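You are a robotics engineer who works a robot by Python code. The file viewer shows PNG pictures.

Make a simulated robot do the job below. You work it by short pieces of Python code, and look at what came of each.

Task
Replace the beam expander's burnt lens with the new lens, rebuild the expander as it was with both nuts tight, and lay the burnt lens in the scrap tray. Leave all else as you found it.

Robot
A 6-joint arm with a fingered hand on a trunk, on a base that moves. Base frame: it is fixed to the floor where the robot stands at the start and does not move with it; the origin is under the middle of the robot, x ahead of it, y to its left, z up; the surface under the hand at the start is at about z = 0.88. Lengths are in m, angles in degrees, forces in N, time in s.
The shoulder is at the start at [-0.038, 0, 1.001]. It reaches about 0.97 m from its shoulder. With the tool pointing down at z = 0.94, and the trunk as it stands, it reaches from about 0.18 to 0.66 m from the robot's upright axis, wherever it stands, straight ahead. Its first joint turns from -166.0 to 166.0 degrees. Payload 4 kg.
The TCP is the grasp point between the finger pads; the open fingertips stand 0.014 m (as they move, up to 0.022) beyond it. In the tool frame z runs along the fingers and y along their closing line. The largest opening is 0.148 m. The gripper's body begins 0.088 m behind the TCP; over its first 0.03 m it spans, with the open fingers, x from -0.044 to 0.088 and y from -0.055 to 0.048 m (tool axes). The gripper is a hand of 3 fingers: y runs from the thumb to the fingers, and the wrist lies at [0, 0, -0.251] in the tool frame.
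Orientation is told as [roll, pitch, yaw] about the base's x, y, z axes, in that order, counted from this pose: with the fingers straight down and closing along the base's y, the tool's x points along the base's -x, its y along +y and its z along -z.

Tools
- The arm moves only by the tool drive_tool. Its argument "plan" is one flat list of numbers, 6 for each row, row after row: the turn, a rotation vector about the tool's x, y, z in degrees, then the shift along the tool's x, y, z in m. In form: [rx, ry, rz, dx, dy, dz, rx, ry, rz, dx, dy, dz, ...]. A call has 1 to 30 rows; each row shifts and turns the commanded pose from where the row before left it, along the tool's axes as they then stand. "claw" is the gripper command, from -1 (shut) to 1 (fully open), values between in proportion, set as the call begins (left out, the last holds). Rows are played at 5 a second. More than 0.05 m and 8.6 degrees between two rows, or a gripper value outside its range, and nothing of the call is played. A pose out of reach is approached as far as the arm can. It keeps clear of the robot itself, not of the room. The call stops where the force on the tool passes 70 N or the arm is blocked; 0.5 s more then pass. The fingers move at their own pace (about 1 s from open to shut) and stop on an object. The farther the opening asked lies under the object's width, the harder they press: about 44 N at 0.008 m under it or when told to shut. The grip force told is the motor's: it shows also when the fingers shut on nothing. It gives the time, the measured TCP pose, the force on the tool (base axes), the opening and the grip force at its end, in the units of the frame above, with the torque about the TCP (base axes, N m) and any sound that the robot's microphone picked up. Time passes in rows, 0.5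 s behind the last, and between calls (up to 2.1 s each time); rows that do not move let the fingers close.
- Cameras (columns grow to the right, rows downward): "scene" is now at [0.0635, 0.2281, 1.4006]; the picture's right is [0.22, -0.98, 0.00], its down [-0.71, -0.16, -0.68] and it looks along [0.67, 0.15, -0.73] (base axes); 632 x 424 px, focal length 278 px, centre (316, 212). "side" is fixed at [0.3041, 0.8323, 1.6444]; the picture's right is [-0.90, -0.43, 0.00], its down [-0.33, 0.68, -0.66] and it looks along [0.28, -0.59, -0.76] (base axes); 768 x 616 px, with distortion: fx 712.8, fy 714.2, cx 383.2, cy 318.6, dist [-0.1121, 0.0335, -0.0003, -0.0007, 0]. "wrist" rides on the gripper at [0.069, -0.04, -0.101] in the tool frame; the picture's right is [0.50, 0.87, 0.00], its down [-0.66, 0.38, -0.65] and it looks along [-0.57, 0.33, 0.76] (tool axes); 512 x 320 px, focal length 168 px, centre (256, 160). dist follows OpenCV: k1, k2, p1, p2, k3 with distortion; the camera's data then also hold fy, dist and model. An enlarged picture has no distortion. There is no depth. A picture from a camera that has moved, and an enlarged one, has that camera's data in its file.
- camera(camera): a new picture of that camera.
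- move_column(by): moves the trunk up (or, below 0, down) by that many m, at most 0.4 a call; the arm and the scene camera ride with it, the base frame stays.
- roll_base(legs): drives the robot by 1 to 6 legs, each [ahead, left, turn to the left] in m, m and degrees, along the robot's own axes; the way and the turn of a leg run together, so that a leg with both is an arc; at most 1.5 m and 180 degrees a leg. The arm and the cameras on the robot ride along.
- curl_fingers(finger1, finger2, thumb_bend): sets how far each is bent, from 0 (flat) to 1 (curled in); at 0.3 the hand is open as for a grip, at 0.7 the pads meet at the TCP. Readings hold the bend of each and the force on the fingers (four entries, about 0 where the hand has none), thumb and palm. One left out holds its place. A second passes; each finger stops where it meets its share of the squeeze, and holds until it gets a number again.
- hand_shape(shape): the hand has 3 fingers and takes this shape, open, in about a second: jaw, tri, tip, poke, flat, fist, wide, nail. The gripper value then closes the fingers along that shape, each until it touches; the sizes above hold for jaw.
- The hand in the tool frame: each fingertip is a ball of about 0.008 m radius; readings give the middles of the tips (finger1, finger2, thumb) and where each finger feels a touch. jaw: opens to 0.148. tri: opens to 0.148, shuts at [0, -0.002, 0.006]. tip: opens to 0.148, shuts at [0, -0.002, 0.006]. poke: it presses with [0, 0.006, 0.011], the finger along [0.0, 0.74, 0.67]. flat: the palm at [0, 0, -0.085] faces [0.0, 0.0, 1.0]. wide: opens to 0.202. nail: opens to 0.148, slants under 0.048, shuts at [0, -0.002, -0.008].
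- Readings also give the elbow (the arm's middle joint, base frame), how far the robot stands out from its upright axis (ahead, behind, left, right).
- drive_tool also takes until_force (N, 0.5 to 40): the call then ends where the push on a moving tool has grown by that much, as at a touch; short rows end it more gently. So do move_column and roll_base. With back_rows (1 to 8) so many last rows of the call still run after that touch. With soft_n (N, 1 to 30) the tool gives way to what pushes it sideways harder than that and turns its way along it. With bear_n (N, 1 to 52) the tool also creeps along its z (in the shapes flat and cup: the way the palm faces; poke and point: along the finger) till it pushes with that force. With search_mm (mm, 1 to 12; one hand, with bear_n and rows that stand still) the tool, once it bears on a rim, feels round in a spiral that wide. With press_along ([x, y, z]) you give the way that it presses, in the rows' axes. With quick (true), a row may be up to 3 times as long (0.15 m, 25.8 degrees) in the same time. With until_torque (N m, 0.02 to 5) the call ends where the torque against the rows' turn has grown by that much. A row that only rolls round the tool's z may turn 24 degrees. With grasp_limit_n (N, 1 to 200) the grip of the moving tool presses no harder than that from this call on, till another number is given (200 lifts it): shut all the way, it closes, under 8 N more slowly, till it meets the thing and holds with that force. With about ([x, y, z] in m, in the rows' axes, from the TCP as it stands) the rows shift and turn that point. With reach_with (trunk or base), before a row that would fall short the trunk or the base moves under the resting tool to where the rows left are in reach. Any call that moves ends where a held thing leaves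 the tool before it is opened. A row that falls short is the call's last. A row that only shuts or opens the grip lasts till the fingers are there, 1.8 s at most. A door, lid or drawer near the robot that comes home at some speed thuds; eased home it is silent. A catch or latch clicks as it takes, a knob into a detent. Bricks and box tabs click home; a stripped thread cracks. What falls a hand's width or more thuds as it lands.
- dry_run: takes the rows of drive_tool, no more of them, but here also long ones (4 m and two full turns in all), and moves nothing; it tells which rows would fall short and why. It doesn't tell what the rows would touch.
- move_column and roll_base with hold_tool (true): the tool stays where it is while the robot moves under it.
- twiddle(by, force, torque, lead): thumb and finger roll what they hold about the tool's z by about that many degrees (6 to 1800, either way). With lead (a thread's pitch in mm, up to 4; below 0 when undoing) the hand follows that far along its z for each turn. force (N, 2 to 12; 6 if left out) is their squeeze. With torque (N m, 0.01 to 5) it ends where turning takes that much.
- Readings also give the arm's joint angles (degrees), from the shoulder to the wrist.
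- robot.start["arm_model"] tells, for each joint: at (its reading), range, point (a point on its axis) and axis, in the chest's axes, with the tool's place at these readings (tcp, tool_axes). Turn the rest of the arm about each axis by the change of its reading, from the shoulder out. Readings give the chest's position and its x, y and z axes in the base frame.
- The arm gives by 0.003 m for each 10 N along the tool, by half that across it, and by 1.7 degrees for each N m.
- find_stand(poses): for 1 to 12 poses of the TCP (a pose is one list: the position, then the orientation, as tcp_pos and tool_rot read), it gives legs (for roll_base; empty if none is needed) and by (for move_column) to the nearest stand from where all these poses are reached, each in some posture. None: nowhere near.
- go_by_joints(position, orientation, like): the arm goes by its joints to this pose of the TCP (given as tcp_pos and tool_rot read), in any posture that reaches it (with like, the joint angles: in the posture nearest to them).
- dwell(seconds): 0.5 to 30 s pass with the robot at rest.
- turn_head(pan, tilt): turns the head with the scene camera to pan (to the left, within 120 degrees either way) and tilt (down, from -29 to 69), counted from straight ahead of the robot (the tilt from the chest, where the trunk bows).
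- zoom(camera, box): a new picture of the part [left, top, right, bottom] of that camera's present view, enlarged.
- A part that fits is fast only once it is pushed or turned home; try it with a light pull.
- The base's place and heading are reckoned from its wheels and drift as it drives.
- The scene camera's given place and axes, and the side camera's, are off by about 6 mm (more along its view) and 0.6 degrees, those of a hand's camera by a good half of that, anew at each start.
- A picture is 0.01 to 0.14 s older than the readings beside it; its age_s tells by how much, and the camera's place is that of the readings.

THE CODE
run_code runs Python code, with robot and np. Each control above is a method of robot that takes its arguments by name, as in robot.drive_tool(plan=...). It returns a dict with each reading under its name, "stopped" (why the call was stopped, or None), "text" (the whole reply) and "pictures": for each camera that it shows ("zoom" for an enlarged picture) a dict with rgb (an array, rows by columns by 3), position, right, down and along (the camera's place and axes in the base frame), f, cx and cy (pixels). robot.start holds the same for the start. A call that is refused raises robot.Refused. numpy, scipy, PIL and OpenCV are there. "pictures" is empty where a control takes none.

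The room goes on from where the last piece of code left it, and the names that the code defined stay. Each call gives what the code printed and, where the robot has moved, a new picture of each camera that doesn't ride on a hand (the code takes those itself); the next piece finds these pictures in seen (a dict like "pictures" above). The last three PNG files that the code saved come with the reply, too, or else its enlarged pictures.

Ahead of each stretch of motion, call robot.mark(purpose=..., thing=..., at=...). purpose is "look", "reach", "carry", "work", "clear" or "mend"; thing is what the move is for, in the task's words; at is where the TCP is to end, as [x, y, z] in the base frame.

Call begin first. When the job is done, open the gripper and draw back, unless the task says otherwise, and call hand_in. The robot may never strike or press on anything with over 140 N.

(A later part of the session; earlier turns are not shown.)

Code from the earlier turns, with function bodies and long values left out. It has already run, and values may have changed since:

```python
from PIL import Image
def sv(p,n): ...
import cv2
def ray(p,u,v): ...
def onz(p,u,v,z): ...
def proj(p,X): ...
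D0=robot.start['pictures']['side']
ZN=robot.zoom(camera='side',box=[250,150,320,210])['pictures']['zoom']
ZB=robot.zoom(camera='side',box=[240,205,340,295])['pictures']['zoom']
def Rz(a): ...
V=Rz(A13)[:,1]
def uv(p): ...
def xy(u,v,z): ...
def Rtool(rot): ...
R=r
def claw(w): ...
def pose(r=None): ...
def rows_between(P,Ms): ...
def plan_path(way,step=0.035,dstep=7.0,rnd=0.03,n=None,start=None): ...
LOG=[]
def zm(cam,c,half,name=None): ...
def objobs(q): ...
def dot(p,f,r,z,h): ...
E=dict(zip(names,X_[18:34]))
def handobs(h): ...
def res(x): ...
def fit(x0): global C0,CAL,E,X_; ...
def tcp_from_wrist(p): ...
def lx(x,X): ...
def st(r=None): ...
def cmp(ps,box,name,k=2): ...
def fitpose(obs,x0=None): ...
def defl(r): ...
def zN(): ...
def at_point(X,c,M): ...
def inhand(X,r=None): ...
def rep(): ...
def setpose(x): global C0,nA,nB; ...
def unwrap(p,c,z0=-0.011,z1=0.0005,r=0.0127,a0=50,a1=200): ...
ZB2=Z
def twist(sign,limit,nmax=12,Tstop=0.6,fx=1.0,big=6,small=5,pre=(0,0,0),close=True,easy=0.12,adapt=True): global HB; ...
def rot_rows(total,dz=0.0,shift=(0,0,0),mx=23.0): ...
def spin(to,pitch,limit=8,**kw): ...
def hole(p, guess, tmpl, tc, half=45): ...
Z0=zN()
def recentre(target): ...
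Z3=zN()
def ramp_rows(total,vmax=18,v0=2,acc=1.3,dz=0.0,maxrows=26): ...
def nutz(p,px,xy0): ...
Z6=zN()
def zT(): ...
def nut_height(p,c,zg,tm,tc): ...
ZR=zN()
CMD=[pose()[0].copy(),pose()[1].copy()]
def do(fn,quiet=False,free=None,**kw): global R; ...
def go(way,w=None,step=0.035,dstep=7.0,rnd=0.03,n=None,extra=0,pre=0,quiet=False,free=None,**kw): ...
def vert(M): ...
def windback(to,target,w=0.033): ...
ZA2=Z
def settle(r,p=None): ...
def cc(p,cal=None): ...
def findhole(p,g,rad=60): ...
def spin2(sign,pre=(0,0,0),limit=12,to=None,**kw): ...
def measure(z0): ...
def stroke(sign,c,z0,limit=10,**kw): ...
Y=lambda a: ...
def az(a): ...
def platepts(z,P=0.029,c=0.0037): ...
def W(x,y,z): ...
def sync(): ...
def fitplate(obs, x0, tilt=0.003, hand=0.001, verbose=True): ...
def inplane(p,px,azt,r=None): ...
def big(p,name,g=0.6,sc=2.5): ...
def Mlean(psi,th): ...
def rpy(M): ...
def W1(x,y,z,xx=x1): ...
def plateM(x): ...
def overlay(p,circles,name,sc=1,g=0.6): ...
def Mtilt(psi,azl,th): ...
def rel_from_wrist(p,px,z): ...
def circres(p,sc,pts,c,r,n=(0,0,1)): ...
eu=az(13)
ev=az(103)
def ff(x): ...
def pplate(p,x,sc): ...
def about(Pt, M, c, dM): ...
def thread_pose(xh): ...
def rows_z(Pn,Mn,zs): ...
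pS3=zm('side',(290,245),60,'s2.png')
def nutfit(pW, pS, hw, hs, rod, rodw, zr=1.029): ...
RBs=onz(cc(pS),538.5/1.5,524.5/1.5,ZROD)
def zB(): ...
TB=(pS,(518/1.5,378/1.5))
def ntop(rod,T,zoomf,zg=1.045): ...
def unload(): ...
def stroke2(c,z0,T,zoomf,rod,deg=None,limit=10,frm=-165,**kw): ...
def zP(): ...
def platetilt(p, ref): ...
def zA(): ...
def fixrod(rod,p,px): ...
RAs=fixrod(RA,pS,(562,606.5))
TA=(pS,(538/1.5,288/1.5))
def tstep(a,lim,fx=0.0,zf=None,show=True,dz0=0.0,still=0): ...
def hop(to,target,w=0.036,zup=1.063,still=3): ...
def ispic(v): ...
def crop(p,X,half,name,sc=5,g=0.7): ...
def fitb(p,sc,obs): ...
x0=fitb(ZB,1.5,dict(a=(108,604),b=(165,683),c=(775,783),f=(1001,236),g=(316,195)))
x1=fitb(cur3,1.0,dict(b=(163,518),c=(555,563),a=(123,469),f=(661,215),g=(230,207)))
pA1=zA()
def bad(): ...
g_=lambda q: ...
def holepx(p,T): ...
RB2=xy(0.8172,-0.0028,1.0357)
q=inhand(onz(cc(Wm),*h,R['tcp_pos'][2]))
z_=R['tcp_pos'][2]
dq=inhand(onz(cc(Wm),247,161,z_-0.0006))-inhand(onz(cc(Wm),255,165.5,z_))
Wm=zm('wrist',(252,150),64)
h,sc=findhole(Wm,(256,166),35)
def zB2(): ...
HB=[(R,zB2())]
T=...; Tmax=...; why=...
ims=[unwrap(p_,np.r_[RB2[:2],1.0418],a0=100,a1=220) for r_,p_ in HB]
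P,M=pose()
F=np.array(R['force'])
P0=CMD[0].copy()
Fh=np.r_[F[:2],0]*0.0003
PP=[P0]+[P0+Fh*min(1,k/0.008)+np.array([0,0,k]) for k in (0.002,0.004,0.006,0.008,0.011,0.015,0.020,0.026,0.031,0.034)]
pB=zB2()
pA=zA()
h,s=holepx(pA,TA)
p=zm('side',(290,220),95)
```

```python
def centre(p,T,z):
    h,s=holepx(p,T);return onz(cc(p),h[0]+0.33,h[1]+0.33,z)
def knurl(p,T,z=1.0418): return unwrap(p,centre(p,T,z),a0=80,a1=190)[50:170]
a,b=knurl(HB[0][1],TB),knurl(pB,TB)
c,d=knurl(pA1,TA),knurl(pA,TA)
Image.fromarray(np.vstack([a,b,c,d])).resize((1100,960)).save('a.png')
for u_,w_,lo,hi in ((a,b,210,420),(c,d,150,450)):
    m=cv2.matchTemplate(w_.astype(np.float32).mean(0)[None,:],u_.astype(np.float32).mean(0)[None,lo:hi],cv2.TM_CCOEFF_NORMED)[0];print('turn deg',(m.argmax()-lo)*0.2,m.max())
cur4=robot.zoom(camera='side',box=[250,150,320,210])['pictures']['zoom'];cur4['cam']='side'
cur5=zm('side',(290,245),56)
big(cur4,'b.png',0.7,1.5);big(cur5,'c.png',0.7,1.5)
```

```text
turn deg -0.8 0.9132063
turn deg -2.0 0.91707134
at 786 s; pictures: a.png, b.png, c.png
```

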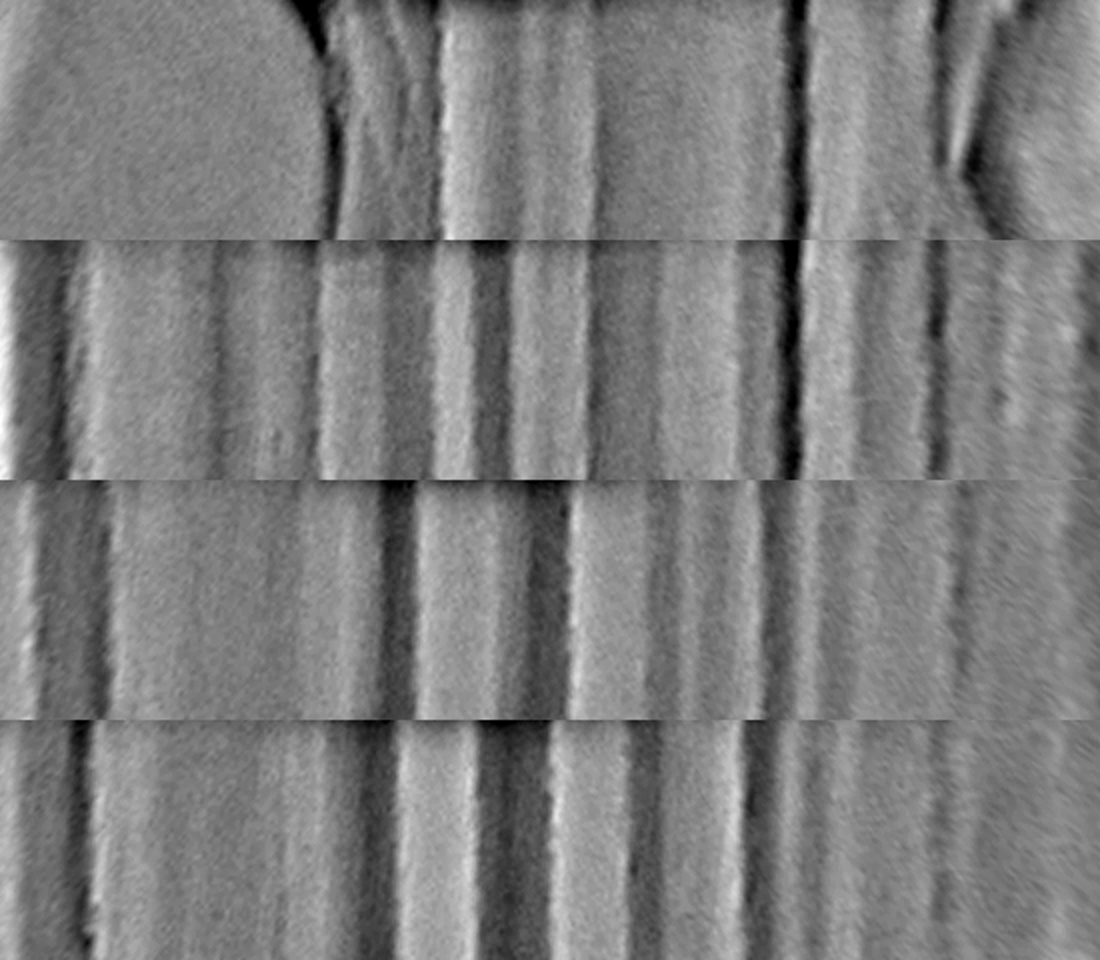

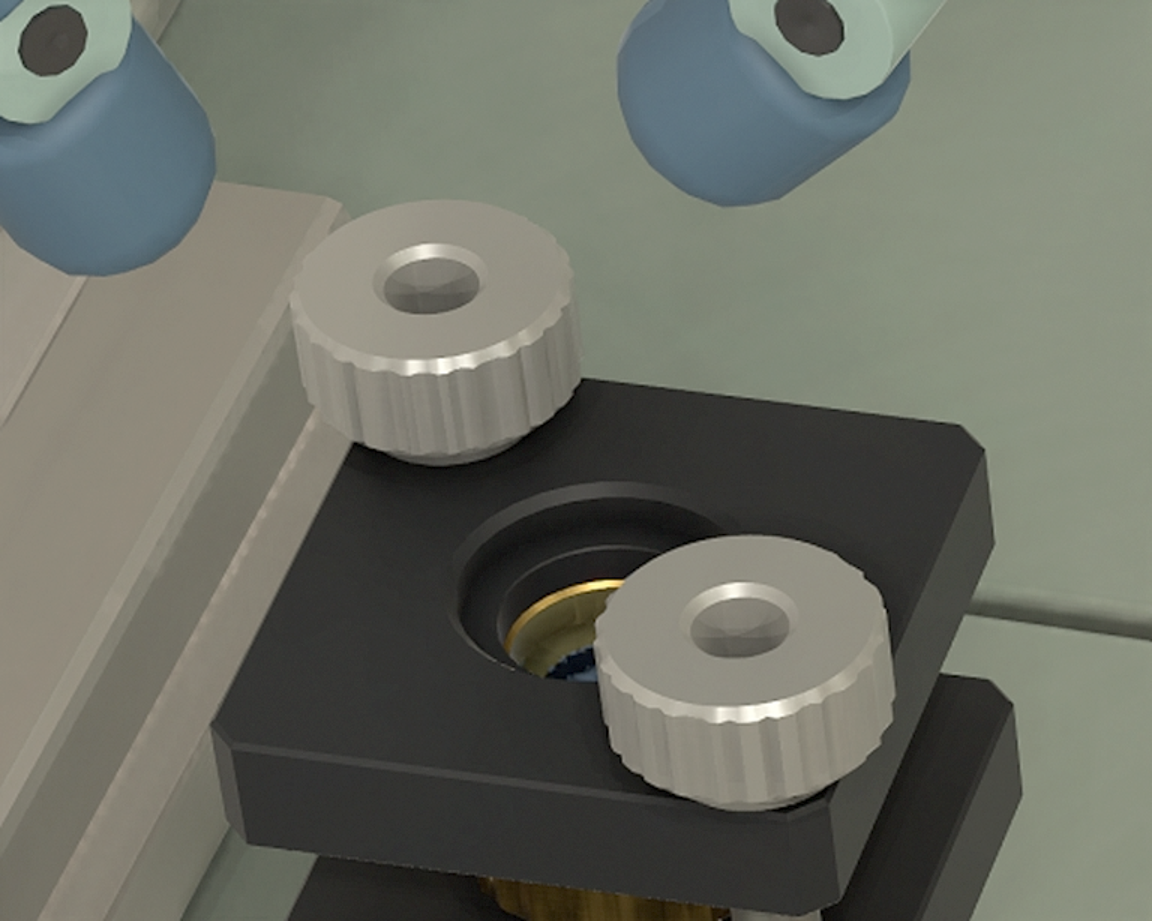

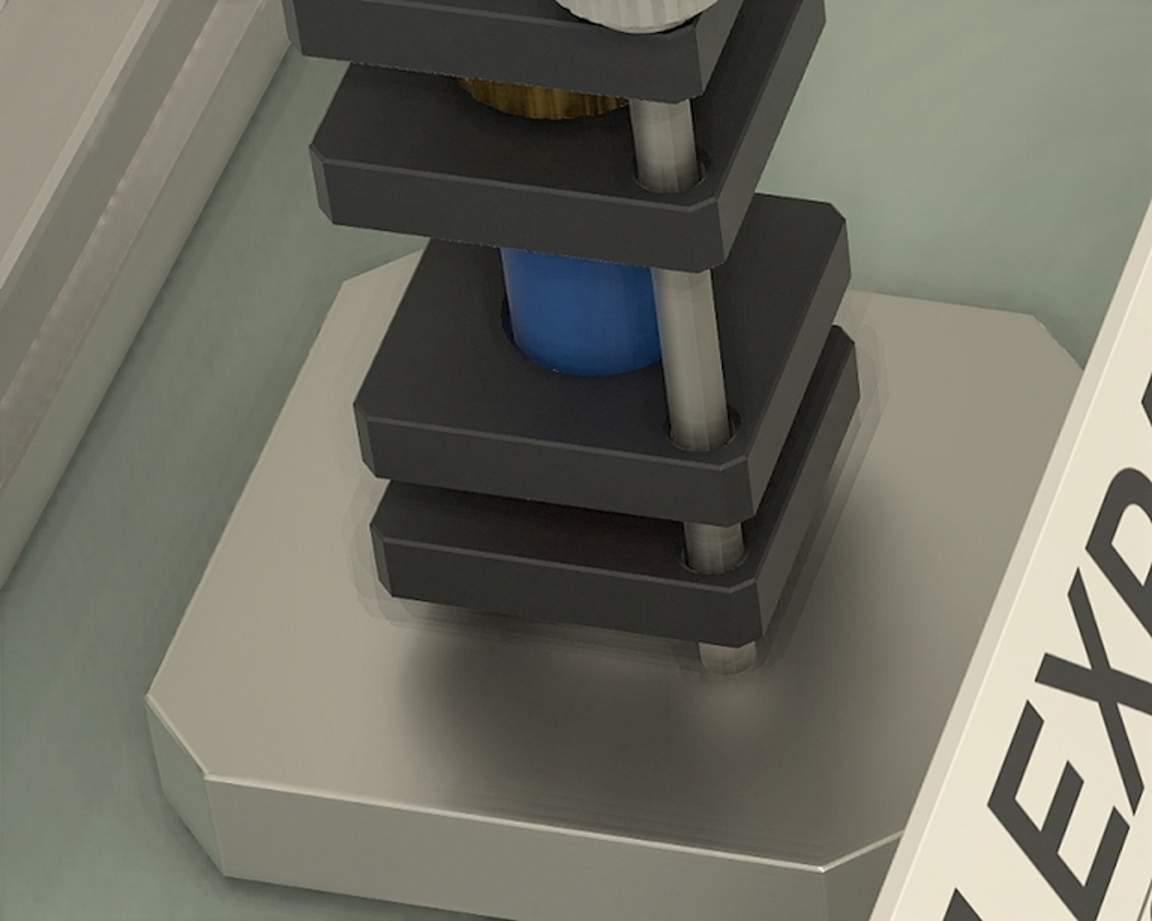

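```python
x2=fitb(cur5,1.5,dict(a=(147,696),b=(206,773),c=(821,868),f=(1032,316),g=(342,283)))
locs={nm:Rz(-x1[2])@np.r_[rod[:2]-x1[:2],0] for nm,rod in (('A',RAs),('B',RBs))}
zs=np.linspace(1.038,1.048,201)
for tag,x_,p,px in (('orig',x0,ZN,dict(A=(674,567),B=(379,223))),('now',x2,cur4,dict(A=(739,620),B=(431,279)))):
    for nm in 'AB':
        r=np.r_[x_[:2],0]+Rz(x_[2])@locs[nm];pr=proj(cc(p),np.c_[np.tile(r[:2],(201,1)),zs])*1.5-0.5;k=np.abs(pr[:,1]-px[nm][1]).argmin();print(tag,nm,zs[k].round(5),'miss',(px[nm][0]-pr[k,0]).round(1))
# plate bottoms at the near corner, relative to base
zs=np.linspace(0.90,1.03,1301)
for tag,x_,p,pts in (('orig',x0,ZB,[(697,560),(684,440),(655,183)]),('now',x2,cur5,[(738,646),(732,526),(703,272)])):
    r=np.r_[x_[:2],0]+Rz(x_[2])@np.array([-E['P']+E['cp'],E['P'],0]);pr=proj(cc(p),np.c_[np.tile(r[:2],(len(zs),1)),zs])*1.5-0.5
    print(tag,[(zs[np.abs(pr[:,1]-q[1]).argmin()].round(4)) for q in pts])
pT=zm('side',(540,480),60);big(pT,'a.png',0.8,1.2)
ps=robot.camera(camera='side')['pictures']['side'];sv(ps,'b.png');sv(D0,'c.png')
```

```text
[0.7956 0.0172 0.905 ] 14.40523164027481 [-0.6 -0.7  0.3  2.  -0.1  0.6 -0.  -1.1  0.5 -1.1]
orig A 1.0423 miss -0.5
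orig B 1.04235 miss 1.9
now A 1.042 miss 0.5
now B 1.04175 miss 2.9
orig [np.float64(0.9157), np.float64(0.9392), np.float64(0.9869)]
now [np.float64(0.9155), np.float64(0.939), np.float64(0.9863)]
at 786 s; pictures: a.png, b.png, c.png
```

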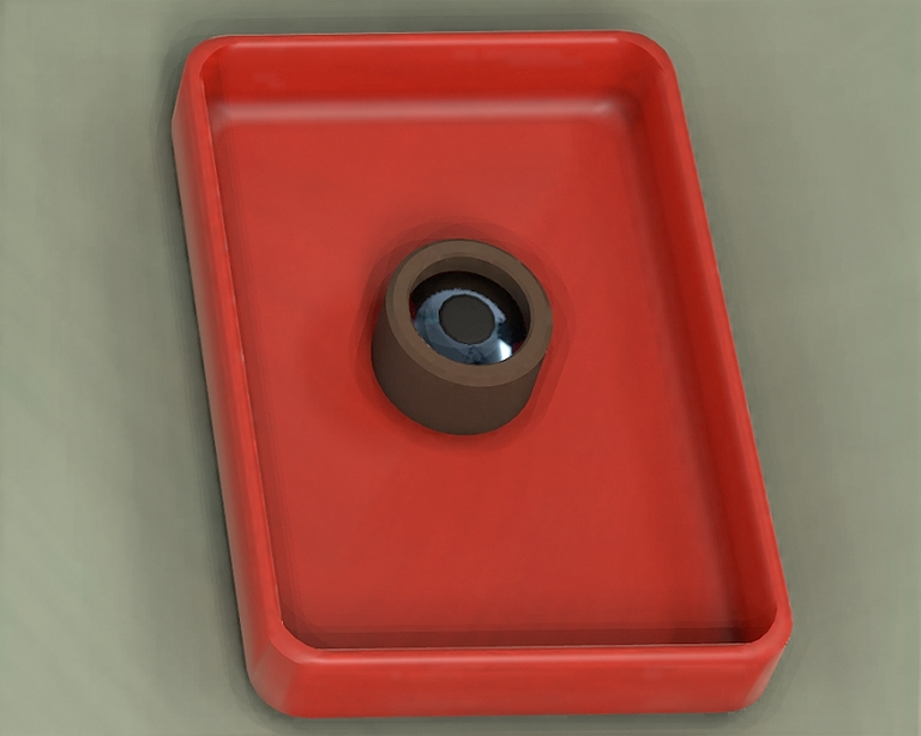

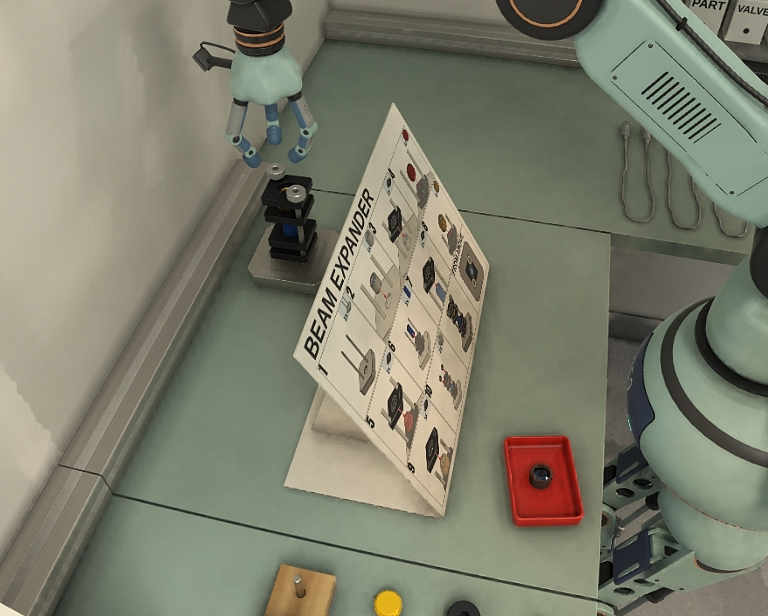

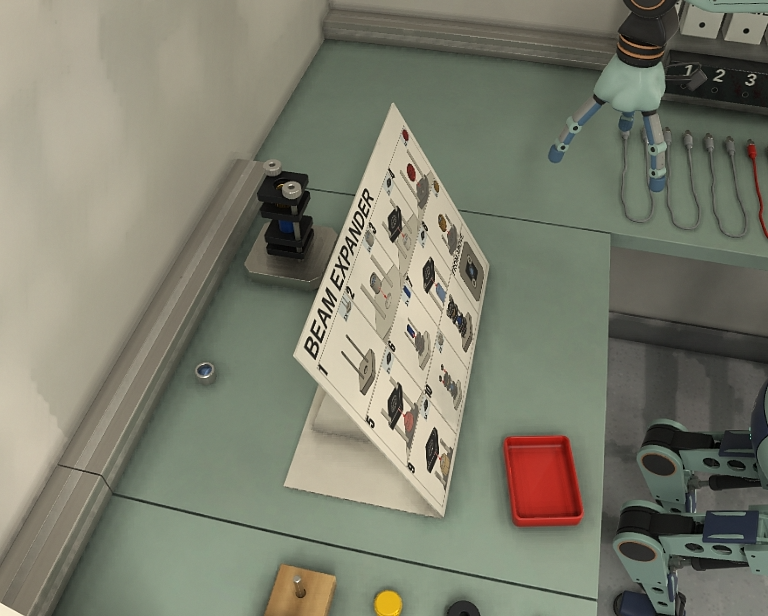

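```python
known=('time','tcp_pos','tool_rot','force:','torque:','width','gripper_force','shape','bend','finger forces','fingertips','joint angles','elbow','trunk travel','robot x','stands out','chest','head pan','joints allow','touch','mean force')
for r in LOG:
    for l in r['text'].split('\n'):
        if l and not l.startswith(known): print(r['time'],l[:170])
print('max force',max(np.linalg.norm(r['force']) for r in LOG))
print(sorted(set(k for r in LOG for k in r)))
```

```text
56.4 fingers rolled: -360.0
56.4 strokes: 4
62.3 stopped in row 8: the held thing left the tool; the commanded pose is now the measured one
90.0 fingers rolled: -60.0
90.0 strokes: 1
108.9 stopped in row 3: the held thing left the tool; the commanded pose is now the measured one
141.6 stopped in row 1: the held thing left the tool; the commanded pose is now the measured one
260.2 stopped in row 8: the force on the tool changed by as much as was asked; the commanded pose now lies on the row's line, as far along as the tool got
334.9 stopped in row 6: the force on the tool changed by as much as was asked; the commanded pose now lies on the row's line, as far along as the tool got
353.1 stopped in row 10: the force on the tool changed by as much as was asked; the commanded pose now lies on the row's line, as far along as the tool got
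371.1 stopped in row 8: the force on the tool changed by as much as was asked; the commanded pose now lies on the row's line, as far along as the tool got
393.8 stopped in row 10: the force on the tool changed by as much as was asked; the commanded pose now lies on the row's line, as far along as the tool got
430.4 stopped in row 10: the force on the tool changed by as much as was asked; the commanded pose now lies on the row's line, as far along as the tool got
456.2 stopped in row 10: the force on the tool changed by as much as was asked; the commanded pose now lies on the row's line, as far along as the tool got
477.6 stopped in row 10: the force on the tool changed by as much as was asked; the commanded pose now lies on the row's line, as far along as the tool got
496.6 stopped in row 9: the force on the tool changed by as much as was asked; the commanded pose now lies on the row's line, as far along as the tool got
505.4 stopped in row 6: the force on the tool changed by as much as was asked; the commanded pose now lies on the row's line, as far along as the tool got
585.9 stopped in row 14: the force on the tool changed by as much as was asked; the commanded pose now lies on the row's line, as far along as the tool got
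641.2 stopped in row 13: the force on the tool changed by as much as was asked; the commanded pose now lies on the row's line, as far along as the tool got
761.9 stopped in row 5: the held thing left the tool; the commanded pose is now the measured one
max force 22.567675999092156
['W', 'bend', 'cam_M', 'cam_pos', 'chest axes', 'chest position', 'elbow', 'finger forces', 'fingers rolled', 'fingertips', 'force', 'gripper_force', 'head pan, tilt', 'joint angles', "joints allow a turn about the tool's z of", 'mean force', 'pictures', 'raw_pos', 'raw_rot', 'robot x, y, heading', 'shape', 'stands out', 'stopped', 'stopped in row 1', 'stopped in row 10', 'stopped in row 13', 'stopped in row 14', 'stopped in row 3', 'stopped in row 5', 'stopped in row 6', 'stopped in row 8', 'stopped in row 9', 'strokes', 'tcp_pos', 'text', 'time', 'tool_rot', 'torque', 'touch', 'trunk travel left (down, up)', 'width']
at 786 s; pictures: none, as the robot has not moved
```

```python
ims=[Image.fromarray(p['rgb']).resize((512,409)) for p in (ZB2,Z0,Z3,Z6,ZR,ZA2)]
W_=Image.new('RGB',(1536,818))
for i,im in enumerate(ims): W_.paste(im,((i%3)*512,(i//3)*409))
W_.save('a.png')
big(ZR,'b.png',0.7,1.5)
```

```text
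at 786 s; pictures: a.png, b.png
```

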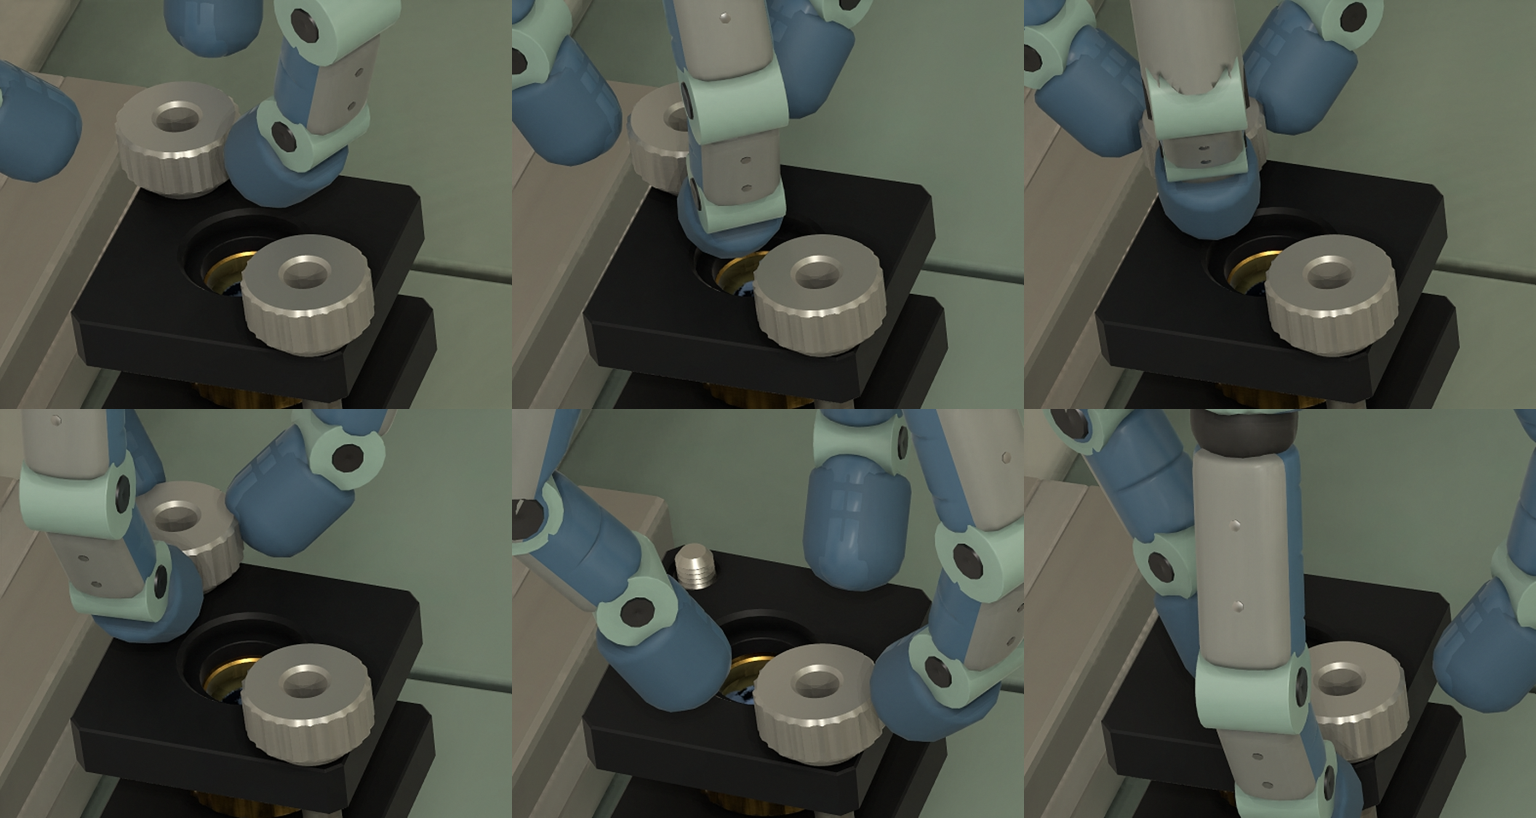

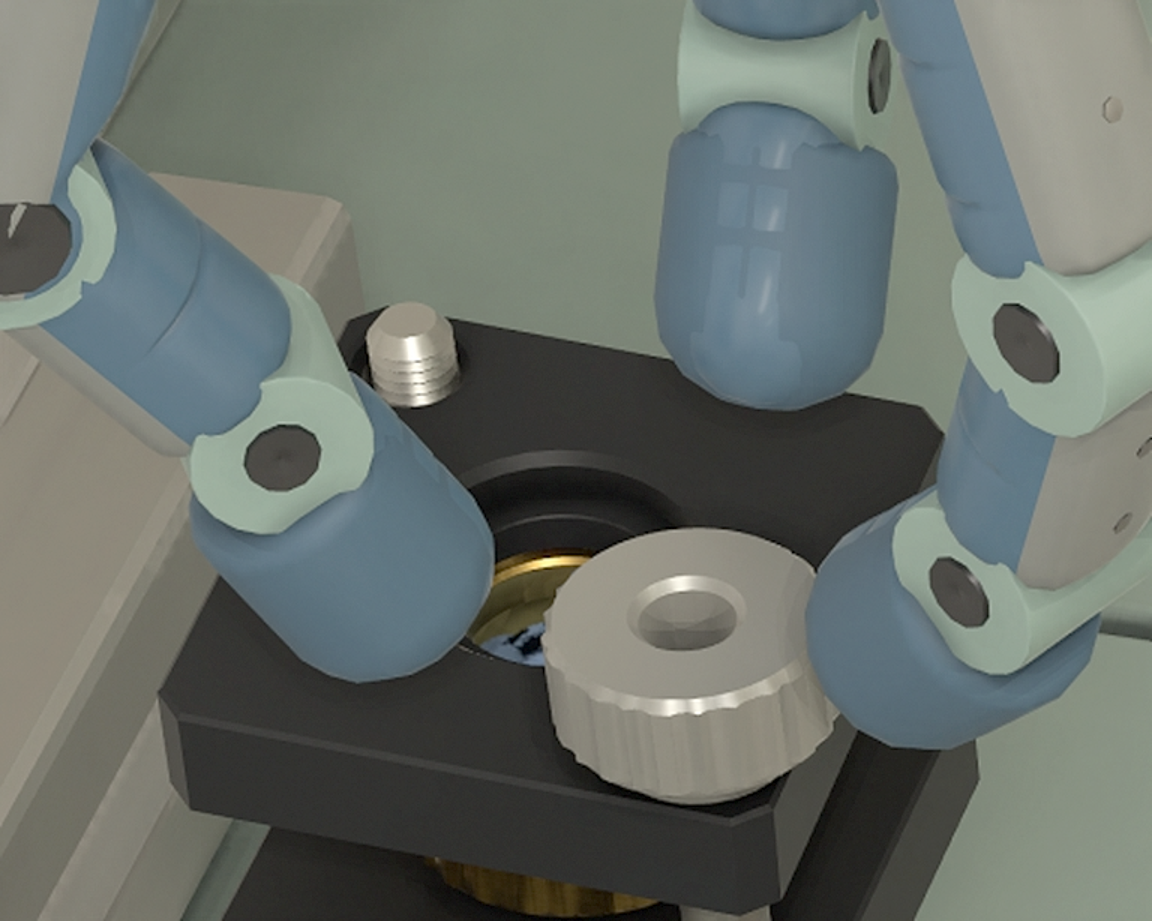

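```python
def up(p,f):
    s=f/p['f'];q=dict(p);q['rgb']=cv2.resize(p['rgb'],None,fx=s,fy=s,interpolation=cv2.INTER_CUBIC);q['f']=f;q['cx']=p['cx']*s;q['cy']=p['cy']*s
    if 'fy' in q: q['fy']=p['fy']*s
    return q
def sub(p,T,hx=66,hy=44,near=None):
    x,y=[int(round(v)) for v in T[1]];t=g_(T[0])[y-hy:y+hy+1,x-hx:x+hx+1];m=cv2.matchTemplate(g_(p),t,cv2.TM_CCOEFF_NORMED)
    if near is not None:
        Yy,Xx=np.mgrid[:m.shape[0],:m.shape[1]];m2=np.where(np.hypot(Xx+hx-near[0],Yy+hy-near[1])<30,m,-1)
    else: m2=m
    yy,xx=np.unravel_index(m2.argmax(),m.shape)
    dy=0.5*(m[yy-1,xx]-m[yy+1,xx])/(m[yy-1,xx]-2*m[yy,xx]+m[yy+1,xx]);dx=0.5*(m[yy,xx-1]-m[yy,xx+1])/(m[yy,xx-1]-2*m[yy,xx]+m[yy,xx+1])
    return np.array([xx+dx+hx+T[1][0]-x,yy+dy+hy+T[1][1]-y])+0.33,round(float(m2.max()),2)
F0=TA[0]['f'];U=up(ZR,F0);s_=F0/ZR['f']/1.5
TR=(TA[0],(562/1.5,606.5/1.5))
hr,m1=sub(U,TR,36,16,near=(408*s_,320*s_));hn,m2=sub(U,TA,near=(686*s_,613*s_));print(hr/s_,m1,hn/s_,m2)
# same templates on the picture with both rod tips bare
U3=up(pS3,F0);ra,_=sub(U3,TR,36,16,near=proj(cc(U3),RAs)[0]);rb,_=sub(U3,TR,36,16,near=proj(cc(U3),RBs)[0])
L=np.linalg.norm(onz(cc(U3),*ra,1.0357)-onz(cc(U3),*rb,1.0357));print('L',L,np.linalg.norm(RAs-RBs))
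rbp=onz(cc(U),*hr,1.0357)
for z in (1.0414,1.0418,1.0422,1.0426): print(z,round(np.linalg.norm((onz(cc(U),*hn,z)-rbp)[:2]),5))
# present: nut A at its stop while the expander had not yet moved
hn2,_=sub(pA1,TA);rb0=onz(cc(U3),*rb,1.0357)
for z in (1.0414,1.0418,1.0422): print('at stop',z,round(np.linalg.norm((onz(cc(pA1),*hn2,z)-rb0)[:2]),5))
```

```text
[410.7478 320.5123] 0.66 [686.8286 613.8646] 0.94
L 0.0 0.05898412537748274
1.0414 0.05801
1.0418 0.05848
1.0422 0.05896
1.0426 0.05943
at stop 1.0414 0.0865
at stop 1.0418 0.08654
at stop 1.0422 0.08659
at 786 s; pictures: none, as the robot has not moved
```

```python
RB2=xy(0.8172,-0.0036,1.0357);NUT=RB2.copy()
sync()
robot.mark(purpose='mend',thing='first nut',at=[float(x) for x in np.r_[RB2[:2],1.0428]])
go([(xy(0.8173,-0.003,1.062),Y(158)),(xy(0.8173,-0.003,1.0428),Y(160))],w=0.038,n=7,rnd=0.006,pre=1)
rep()
Wm=zm('wrist',(252,150),64);h,sc=findhole(Wm,(256,166),35);q=inhand(onz(cc(Wm),*h,R['tcp_pos'][2]));print(h,sc,q*1000);big(Wm,'c.png',0.8,1.6)
pB=zB();big(pB,'a.png',0.8,1.2)
```

```text
Traceback (most recent call last):
  File "code218", line 1, in <module>
    RB2=xy(0.8172,-0.0036,1.0357);NUT=RB2.copy()
  File "code9", line 4, in xy
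    def xy(u,v,z): return u*U+v*V+np.array([0,0,z])
                          ~^~
TypeError: unsupported operand type(s) for *: 'float' and 'dict'
at 786 s; pictures: none, as the robot has not moved
```

```python
print(V,eu,ev)
U=np.array([V[1],-V[0],0.0]);print(U,uv(R['tcp_pos']),xy(0.8145,-0.0044,1.0768),R['tcp_pos'])
import types
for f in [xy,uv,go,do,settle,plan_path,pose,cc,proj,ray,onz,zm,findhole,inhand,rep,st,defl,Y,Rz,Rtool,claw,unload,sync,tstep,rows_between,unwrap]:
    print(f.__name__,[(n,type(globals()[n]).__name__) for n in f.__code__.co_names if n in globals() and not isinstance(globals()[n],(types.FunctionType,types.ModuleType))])
```

```text
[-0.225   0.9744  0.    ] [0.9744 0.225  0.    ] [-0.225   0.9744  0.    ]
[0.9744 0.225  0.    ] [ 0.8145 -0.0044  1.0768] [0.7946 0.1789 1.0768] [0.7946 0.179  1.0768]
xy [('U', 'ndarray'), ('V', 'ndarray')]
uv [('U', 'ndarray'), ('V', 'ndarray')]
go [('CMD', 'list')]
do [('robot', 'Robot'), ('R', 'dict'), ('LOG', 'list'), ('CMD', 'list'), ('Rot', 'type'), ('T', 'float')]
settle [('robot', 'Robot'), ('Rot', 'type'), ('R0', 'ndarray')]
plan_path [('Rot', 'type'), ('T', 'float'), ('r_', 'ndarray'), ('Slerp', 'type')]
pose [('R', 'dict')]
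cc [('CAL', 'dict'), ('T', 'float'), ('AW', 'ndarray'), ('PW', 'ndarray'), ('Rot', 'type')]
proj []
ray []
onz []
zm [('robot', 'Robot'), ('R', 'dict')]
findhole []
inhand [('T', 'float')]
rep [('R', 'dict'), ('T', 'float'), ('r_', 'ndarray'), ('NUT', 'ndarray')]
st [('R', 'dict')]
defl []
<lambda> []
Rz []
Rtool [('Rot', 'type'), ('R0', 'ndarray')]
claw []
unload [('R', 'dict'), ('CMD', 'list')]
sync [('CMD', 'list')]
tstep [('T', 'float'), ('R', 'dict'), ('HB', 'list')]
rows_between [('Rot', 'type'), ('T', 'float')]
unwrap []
at 786 s; pictures: none, as the robot has not moved
```

```python
RB2=xy(0.8172,-0.0036,1.0357);NUT=RB2.copy()
sync()
robot.mark(purpose='mend',thing='first nut',at=[float(x) for x in np.r_[RB2[:2],1.0428]])
go([(xy(0.8173,-0.003,1.062),Y(158)),(xy(0.8173,-0.003,1.0428),Y(160))],w=0.038,n=7,rnd=0.006,pre=1)
rep()
Wm=zm('wrist',(252,150),64);h,sc=findhole(Wm,(256,166),35);q=inhand(onz(cc(Wm),*h,R['tcp_pos'][2]));print(h,sc,q*1000);big(Wm,'c.png',0.8,1.6)
pB=zB();big(pB,'a.png',0.8,1.2)
```

```text
stop None | t 788.1 | uvz [ 0.8169 -0.0022  1.0421] rot [  0.2  -0.3 159.9] F [0.3, -0.4, 0.0] T [-0.01, -0.04, -0.04] w 0.0398 g 0.0 ff [0.0, 0.0, 0.0, 0.1, 0.0, 0.0] bend [0.6, 0.6, 0.59] tips [[0.0225, 0.0128, 0.006], [-0.023, 0.0126, 0.0061], [-0.0004, -0.028, 0.0065]] J [12.0, 48.0, 0.0, 56.4, 0.8, 71.8, 110.9] chest [0.1433 0.1321 1.1681]
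yaw 159.9 nut [1.1 1.  6.4] Ftool [ 0.4  0.3 -0. ] Tz -0.04 Tnut -0.04 ff [0.0, 0.0, 0.0, 0.1, 0.0, 0.0] g 0.0 d [-0.2, 0.6, -0.4] r [25.9, 26.2, 28.0] z [0.006, 0.0061, 0.0065] b [0.6, 0.6, 0.59] None
(np.int64(254), np.int64(161)) 1.02 [ 2.2901 -0.8119 -0.0151]
at 788 s; pictures: scene, side, c.png, a.png
```

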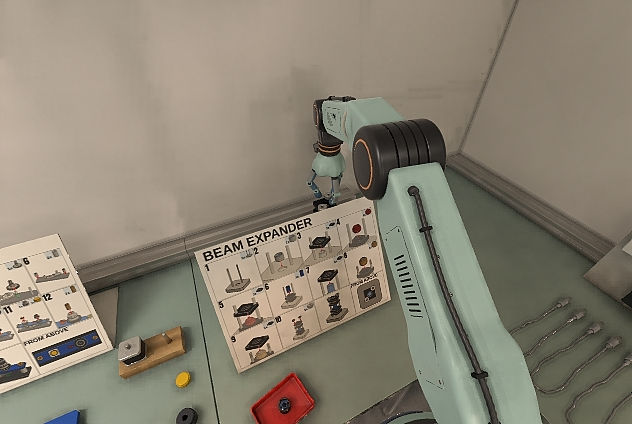

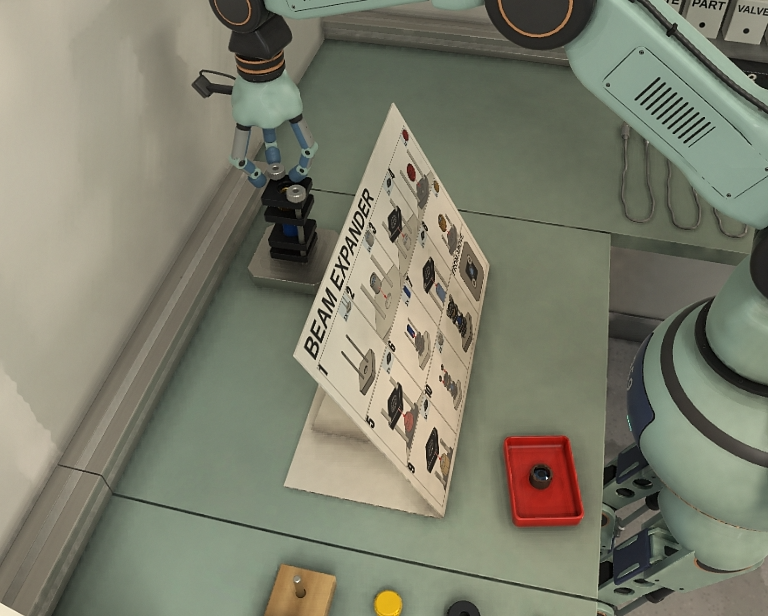

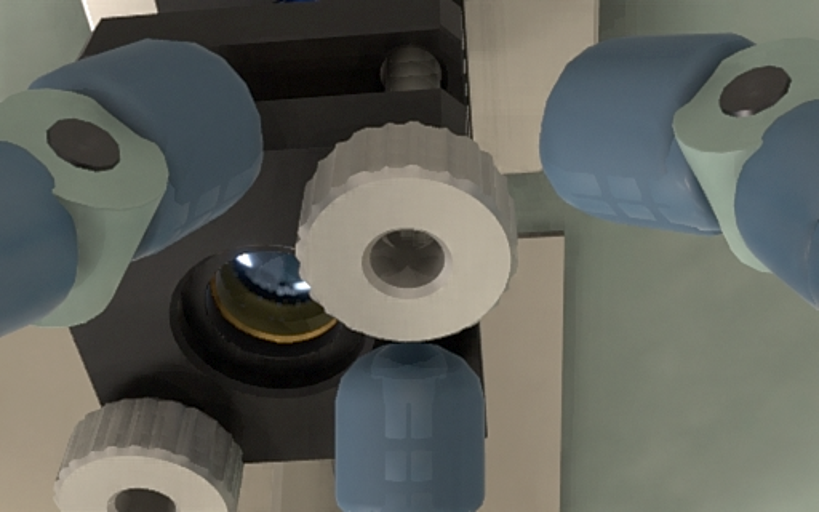

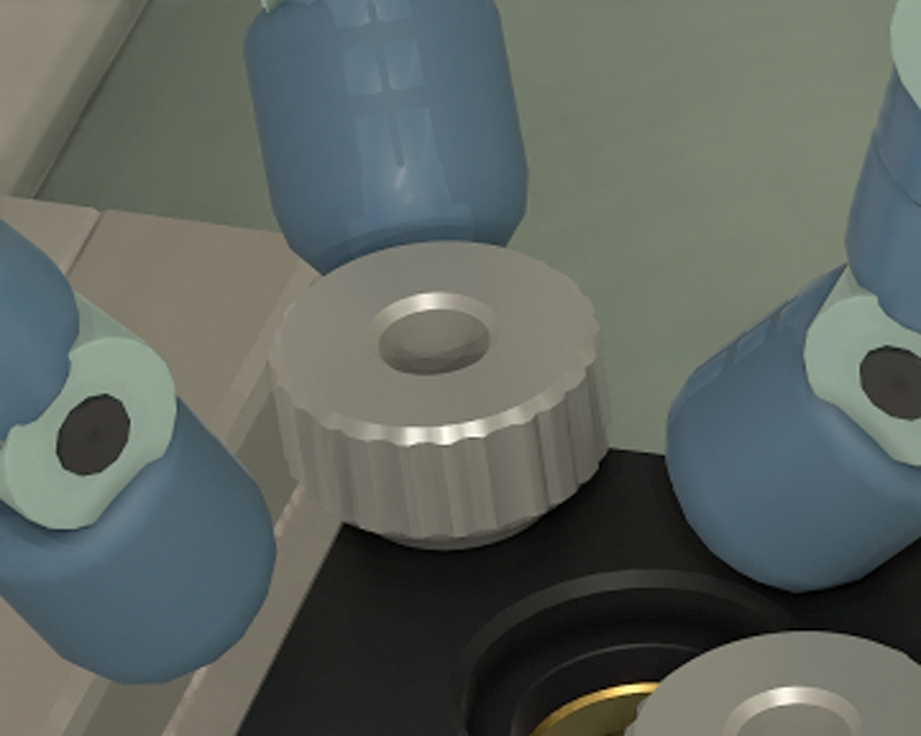

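```python
def ts(a,lim):
    P,M=pose();F=M.T@np.array(R['force']);d=-np.array(defl(R)[0][:2])
    dy=np.clip(0.06*F[1]-0.12*(d[0]-d[1]),-0.4,0.4)*1e-3
    dx=np.clip(0.12*(F[0]-np.clip(F[0],-4,0)),-0.4,0.4)*1e-3
    do('drive_tool',quiet=True,plan=[0,0,a,dx,dy,0],grasp_limit_n=lim,free=False)
    d,r=defl(R);P,M=pose()
    print('J7',R['joint angles'][6],'T',R['torque'][2],'Ft',(M.T@np.array(R['force'])).round(1),'ff',R['finger forces'][:2],R['finger forces'][4],'g',R['gripper_force'],'d',d,'r',r,'z',round(P[2],4),R['stopped'] or '')
    HB.append((R,zB2()));return R['torque'][2],-np.array(d[:2])
robot.mark(purpose='work',thing='first nut',at=[float(x) for x in np.r_[RB2[:2],1.0426]])
do('drive_tool',quiet=True,plan=[0,0,0,0.0002,-0.0003,0.0]+[0.0]*24,claw=claw(0.012),grasp_limit_n=24,free=False);rep()
HB=[(R,zB2())];Tmax=0;ok=True
for a in (6,6,5,4,4,4):
    T,lag=ts(a,24);Tmax=max(T,Tmax)
    if T>=0.26: break
    if lag.min()<-0.8 or lag.max()>5.5 or np.hypot(*R['force'][:2])>6.5: ok=False;break
if ok:
    for a,lim in ((2.5,33),(2,44),(2,44),(1.5,44)):
        Tp=T;T,lag=ts(a,lim);Tmax=max(T,Tmax)
        if T>=0.5 or lag.min()<0.6 or (Tp>0.38 and T<Tp-0.03) or np.hypot(*R['force'][:2])>6.5: break
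print('peak',Tmax)
if max(defl(R)[0][:2])<5:
    unload()
    robot.mark(purpose='clear',thing='first nut',at=[float(x) for x in CMD[0]])
    do('drive_tool',quiet=True,plan=[0,0,-3,0,0,0,0,0,-2,0,0,0]+[0.0]*18,claw=claw(0.042),grasp_limit_n=22);rep()
HB.append((R,zB2()))
big(HB[-1][1],'a.png',0.8,1.2)
ims=[unwrap(p_,np.r_[RB2[:2],1.0418],a0=80,a1=200) for r_,p_ in HB]
Image.fromarray(np.vstack([im[40:120] for im in ims])).save('b.png')
```

```text
yaw 159.9 nut [0.7 0.6 5.8] Ftool [-0.8  0.9 -0.1] Tz 0.06 Tnut 0.06 ff [13.6, 13.4, 0.1, 0.1, 12.6, 0.0] g 16.4 d [0.2, 0.4, 0.0] r [17.2, 16.1, 16.8] z [0.0045, 0.0047, 0.0056] b [0.65, 0.66, 0.64] None
J7 116.9 T 0.1 Ft [-1.5  0.4  2.8] ff [18.5, 17.9] 18.1 g 24.6 d [-1.1, -1.5, 0.4] r [17.1, 15.6, 17.2] z 1.0414 
J7 122.7 T 0.14 Ft [-1.2  1.9  2.4] ff [18.9, 18.4] 18.3 g 23.2 d [-3.1, -2.5, 0.4] r [17.5, 14.9, 17.2] z 1.0412 
J7 127.4 T 0.22 Ft [-2.1  0.5  2.6] ff [20.2, 18.1] 18.8 g 24.0 d [-3.1, -1.3, 0.4] r [17.5, 16.2, 17.2] z 1.0419 
J7 131.4 T 0.26 Ft [-1.9  1.3  1.8] ff [21.3, 20.3] 18.7 g 23.9 d [-3.1, -1.3, -0.3] r [17.5, 16.2, 15.4] z 1.0411 
J7 133.6 T 0.41 Ft [-1.3 -1.9  2.1] ff [29.5, 28.4] 28.2 g 32.8 d [-3.4, -1.3, -0.3] r [16.3, 16.2, 15.4] z 1.041 
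J7 135.6 T 0.27 Ft [ 1.5 -0.9  2. ] ff [38.5, 45.2] 37.0 g 43.8 d [-3.0, -2.4, -0.1] r [16.0, 16.8, 14.9] z 1.0411 
peak 0.41
yaw 139.4 nut [0.7 1.6 7.2] Ftool [0.  0.  0.1] Tz 0.01 Tnut 0.01 ff [0.0, 0.1, 0.0, 0.1, 0.0, 0.0] g 0.1 d [0.5, -1.1, 0.3] r [29.1, 30.2, 29.3] z [0.0057, 0.006, 0.0056] b [0.59, 0.58, 0.58] None
at 796 s; pictures: scene, side, a.png, b.png
```

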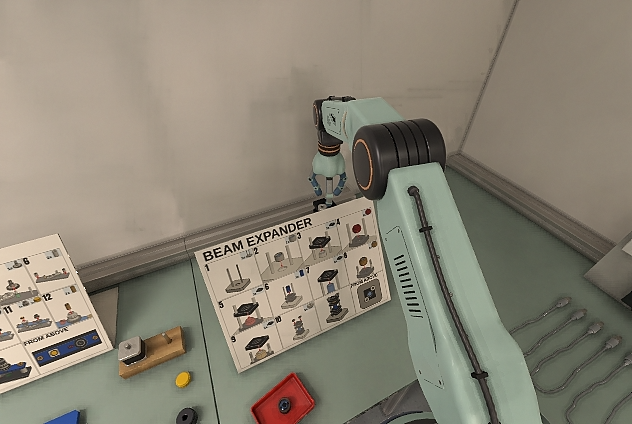

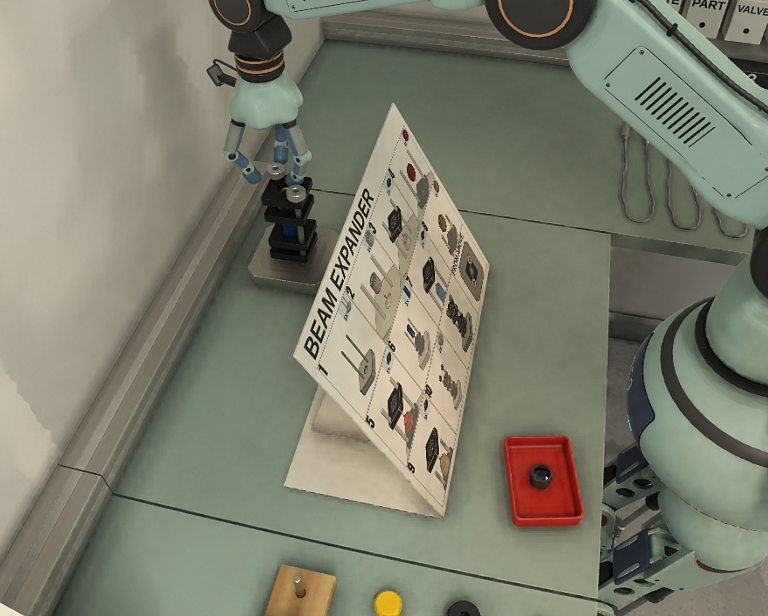

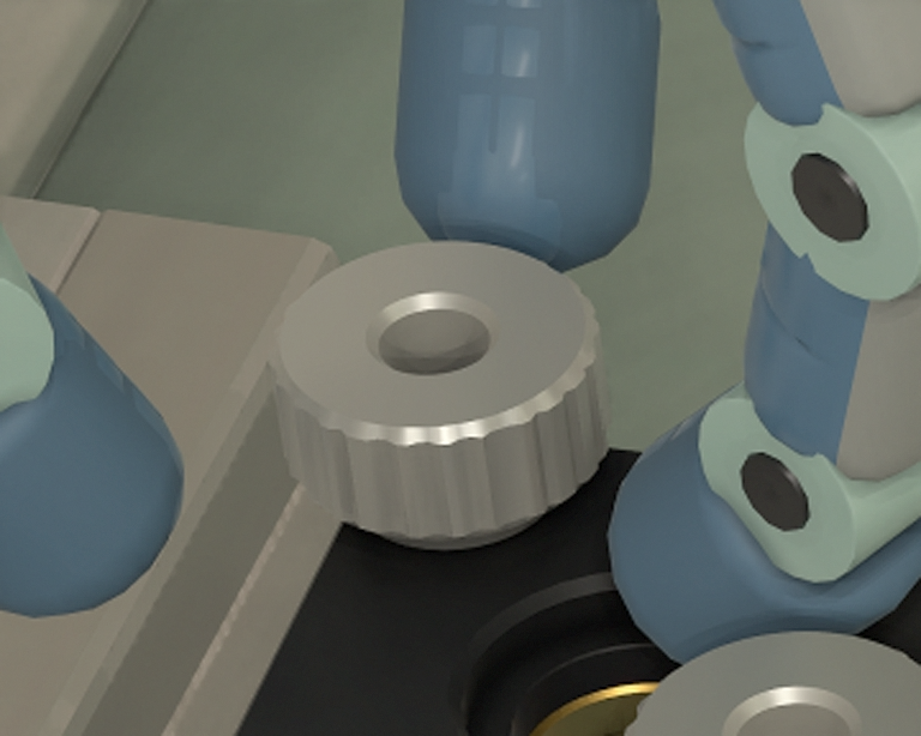

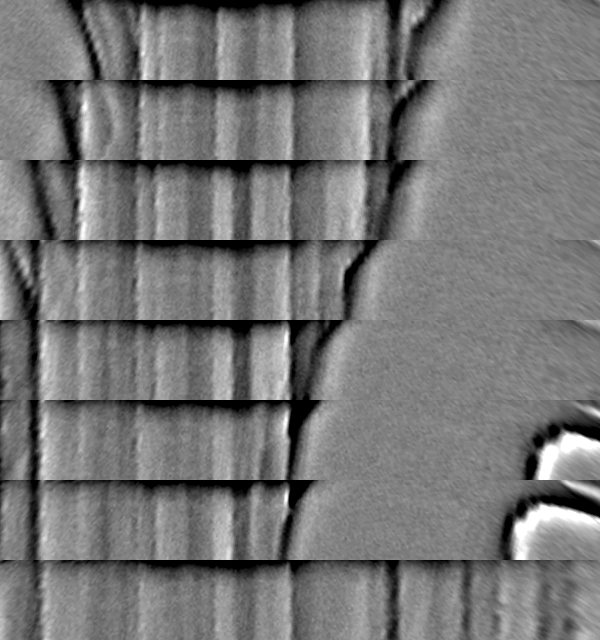

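```python
Wm=zm('wrist',(252,150),64);h,sc=findhole(Wm,(256,166),35);z_=R['tcp_pos'][2]
dq=inhand(onz(cc(Wm),h[0]-1,h[1]+2,z_))-inhand(onz(cc(Wm),254.5,165,z_));print(h,dq*1000,z_)
dq=np.clip(dq,-0.0012,0.0012)
def ts2(a,lim):
    P,M=pose();F=M.T@np.array(R['force']);d=-np.array(defl(R)[0][:2])
    dy=np.clip(0.06*F[1]-0.12*(d[0]-d[1]),-0.4,0.4)*1e-3
    dx=np.clip(0.10*(F[0]-np.clip(F[0],-5,-1.5)),-0.3,0.3)*1e-3
    a=min(a,167-R['joint angles'][6])
    do('drive_tool',quiet=True,plan=[0,0,a,dx,dy,0],grasp_limit_n=lim,free=False)
    d,r=defl(R);P,M=pose()
    print('J7',R['joint angles'][6],'T',R['torque'][2],'Ft',(M.T@np.array(R['force'])).round(1),'ff',R['finger forces'][:2],R['finger forces'][4],'g',R['gripper_force'],'d',d,'r',r,'z',round(P[2],4),R['stopped'] or '')
    HB.append((R,zB2()));return R['torque'][2],-np.array(d[:2])
robot.mark(purpose='work',thing='first nut',at=[float(x) for x in np.r_[RB2[:2],1.0426]])
do('drive_tool',quiet=True,plan=[0,0,0,float(dq[0]),float(dq[1]),float(np.clip(z_-1.0428,-0.0006,0.0006))]+[0.0]*24,claw=claw(0.012),grasp_limit_n=24,free=False);rep()
HB=[(R,zB2())];Tmax=0;ok=True
for a in (6,6,5,4,3):
    T,lag=ts2(a,24);Tmax=max(T,Tmax)
    if T>=0.26: break
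    if lag.min()<-0.8 or lag.max()>5.5 or np.hypot(*R['force'][:2])>6.5: ok=False;break
if ok:
    for lim in (31,35,38,41,43,44):
        a=float(np.clip((3.3-lag.mean())/0.31*0.6+1.0,0.8,2.5))
        T,lag=ts2(a,lim);Tmax=max(T,Tmax)
        if T>=0.51 or lag.min()<0.4 or np.hypot(*R['force'][:2])>7: break
print('peak',Tmax)
if max(defl(R)[0][:2])<5:
    unload()
    robot.mark(purpose='clear',thing='first nut',at=[float(x) for x in CMD[0]])
    do('drive_tool',quiet=True,plan=[0,0,-3,0,0,0,0,0,-2,0,0,0]+[0.0]*18,claw=claw(0.042),grasp_limit_n=22);rep()
HB.append((R,zB2()))
big(HB[-1][1],'a.png',0.8,1.2)
ims=[unwrap(p_,np.r_[RB2[:2],1.0418],a0=50,a1=200) for r_,p_ in HB]
Image.fromarray(np.vstack([im[40:120] for im in ims])).save('b.png')
```

```text
(np.int64(256), np.int64(164)) [-0.156   0.1921  0.0003] 1.0428981263368782
yaw 139.4 nut [-0.   1.2  6.5] Ftool [-0.3  0.8  0.2] Tz 0.01 Tnut 0.01 ff [13.1, 12.4, 0.1, 0.0, 11.8, 0.0] g 16.7 d [0.4, 0.1, -0.5] r [16.4, 15.9, 15.1] z [0.0055, 0.004, 0.004] b [0.66, 0.66, 0.64] None
J7 137.4 T 0.07 Ft [-1.5  0.3  0.6] ff [12.8, 12.2] 11.2 g 21.0 d [-0.9, -0.5, -0.5] r [15.7, 16.0, 15.1] z 1.042 
J7 143.0 T 0.15 Ft [ 1.9 -1.   2.1] ff [19.3, 18.5] 19.1 g 23.7 d [-2.0, -1.9, -0.2] r [16.3, 14.8, 15.0] z 1.0414 
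J7 148.1 T 0.27 Ft [ 1.  -0.6  2.1] ff [21.5, 18.8] 18.3 g 23.5 d [-3.9, 0.7, -0.2] r [15.8, 14.8, 15.0] z 1.0418 
J7 150.3 T 0.25 Ft [ 0.1 -0.   2. ] ff [28.2, 27.1] 24.1 g 30.6 d [-3.9, -0.5, 0.1] r [15.8, 15.5, 13.7] z 1.0419 
J7 152.8 T 0.35 Ft [-2.6 -0.2  2.6] ff [31.9, 32.1] 27.6 g 34.6 d [-3.9, -0.5, 0.1] r [15.8, 15.5, 13.7] z 1.0415 
J7 155.1 T 0.4 Ft [-3.8 -1.5  2.4] ff [35.7, 35.2] 30.2 g 38.1 d [-3.9, -1.7, 0.1] r [15.8, 15.7, 13.7] z 1.042 
J7 157.0 T 0.39 Ft [-2.1  0.1  2. ] ff [37.5, 41.5] 32.0 g 40.7 d [-3.9, -2.4, -0.5] r [15.8, 16.7, 13.7] z 1.0421 
J7 158.6 T 0.39 Ft [ 2.  -2.9  2.3] ff [37.4, 43.9] 31.8 g 42.6 d [-2.9, -1.2, -0.5] r [14.2, 16.8, 13.7] z 1.0415 
J7 160.6 T 0.45 Ft [ 3.5 -0.5  2.5] ff [39.2, 46.2] 32.7 g 44.5 d [-2.9, -1.2, -0.5] r [14.2, 16.8, 13.7] z 1.0413 
peak 0.45
yaw 113.9 nut [-0.3  2.8  7.3] Ftool [ 0.3 -0.  -0. ] Tz 0.02 Tnut 0.02 ff [0.0, 0.0, 0.0, 0.1, 0.0, 0.0] g 0.0 d [1.2, 0.5, -0.5] r [28.9, 28.9, 28.7] z [0.0055, 0.0061, 0.0057] b [0.59, 0.59, 0.58] None
at 807 s; pictures: scene, side, a.png, b.png
```

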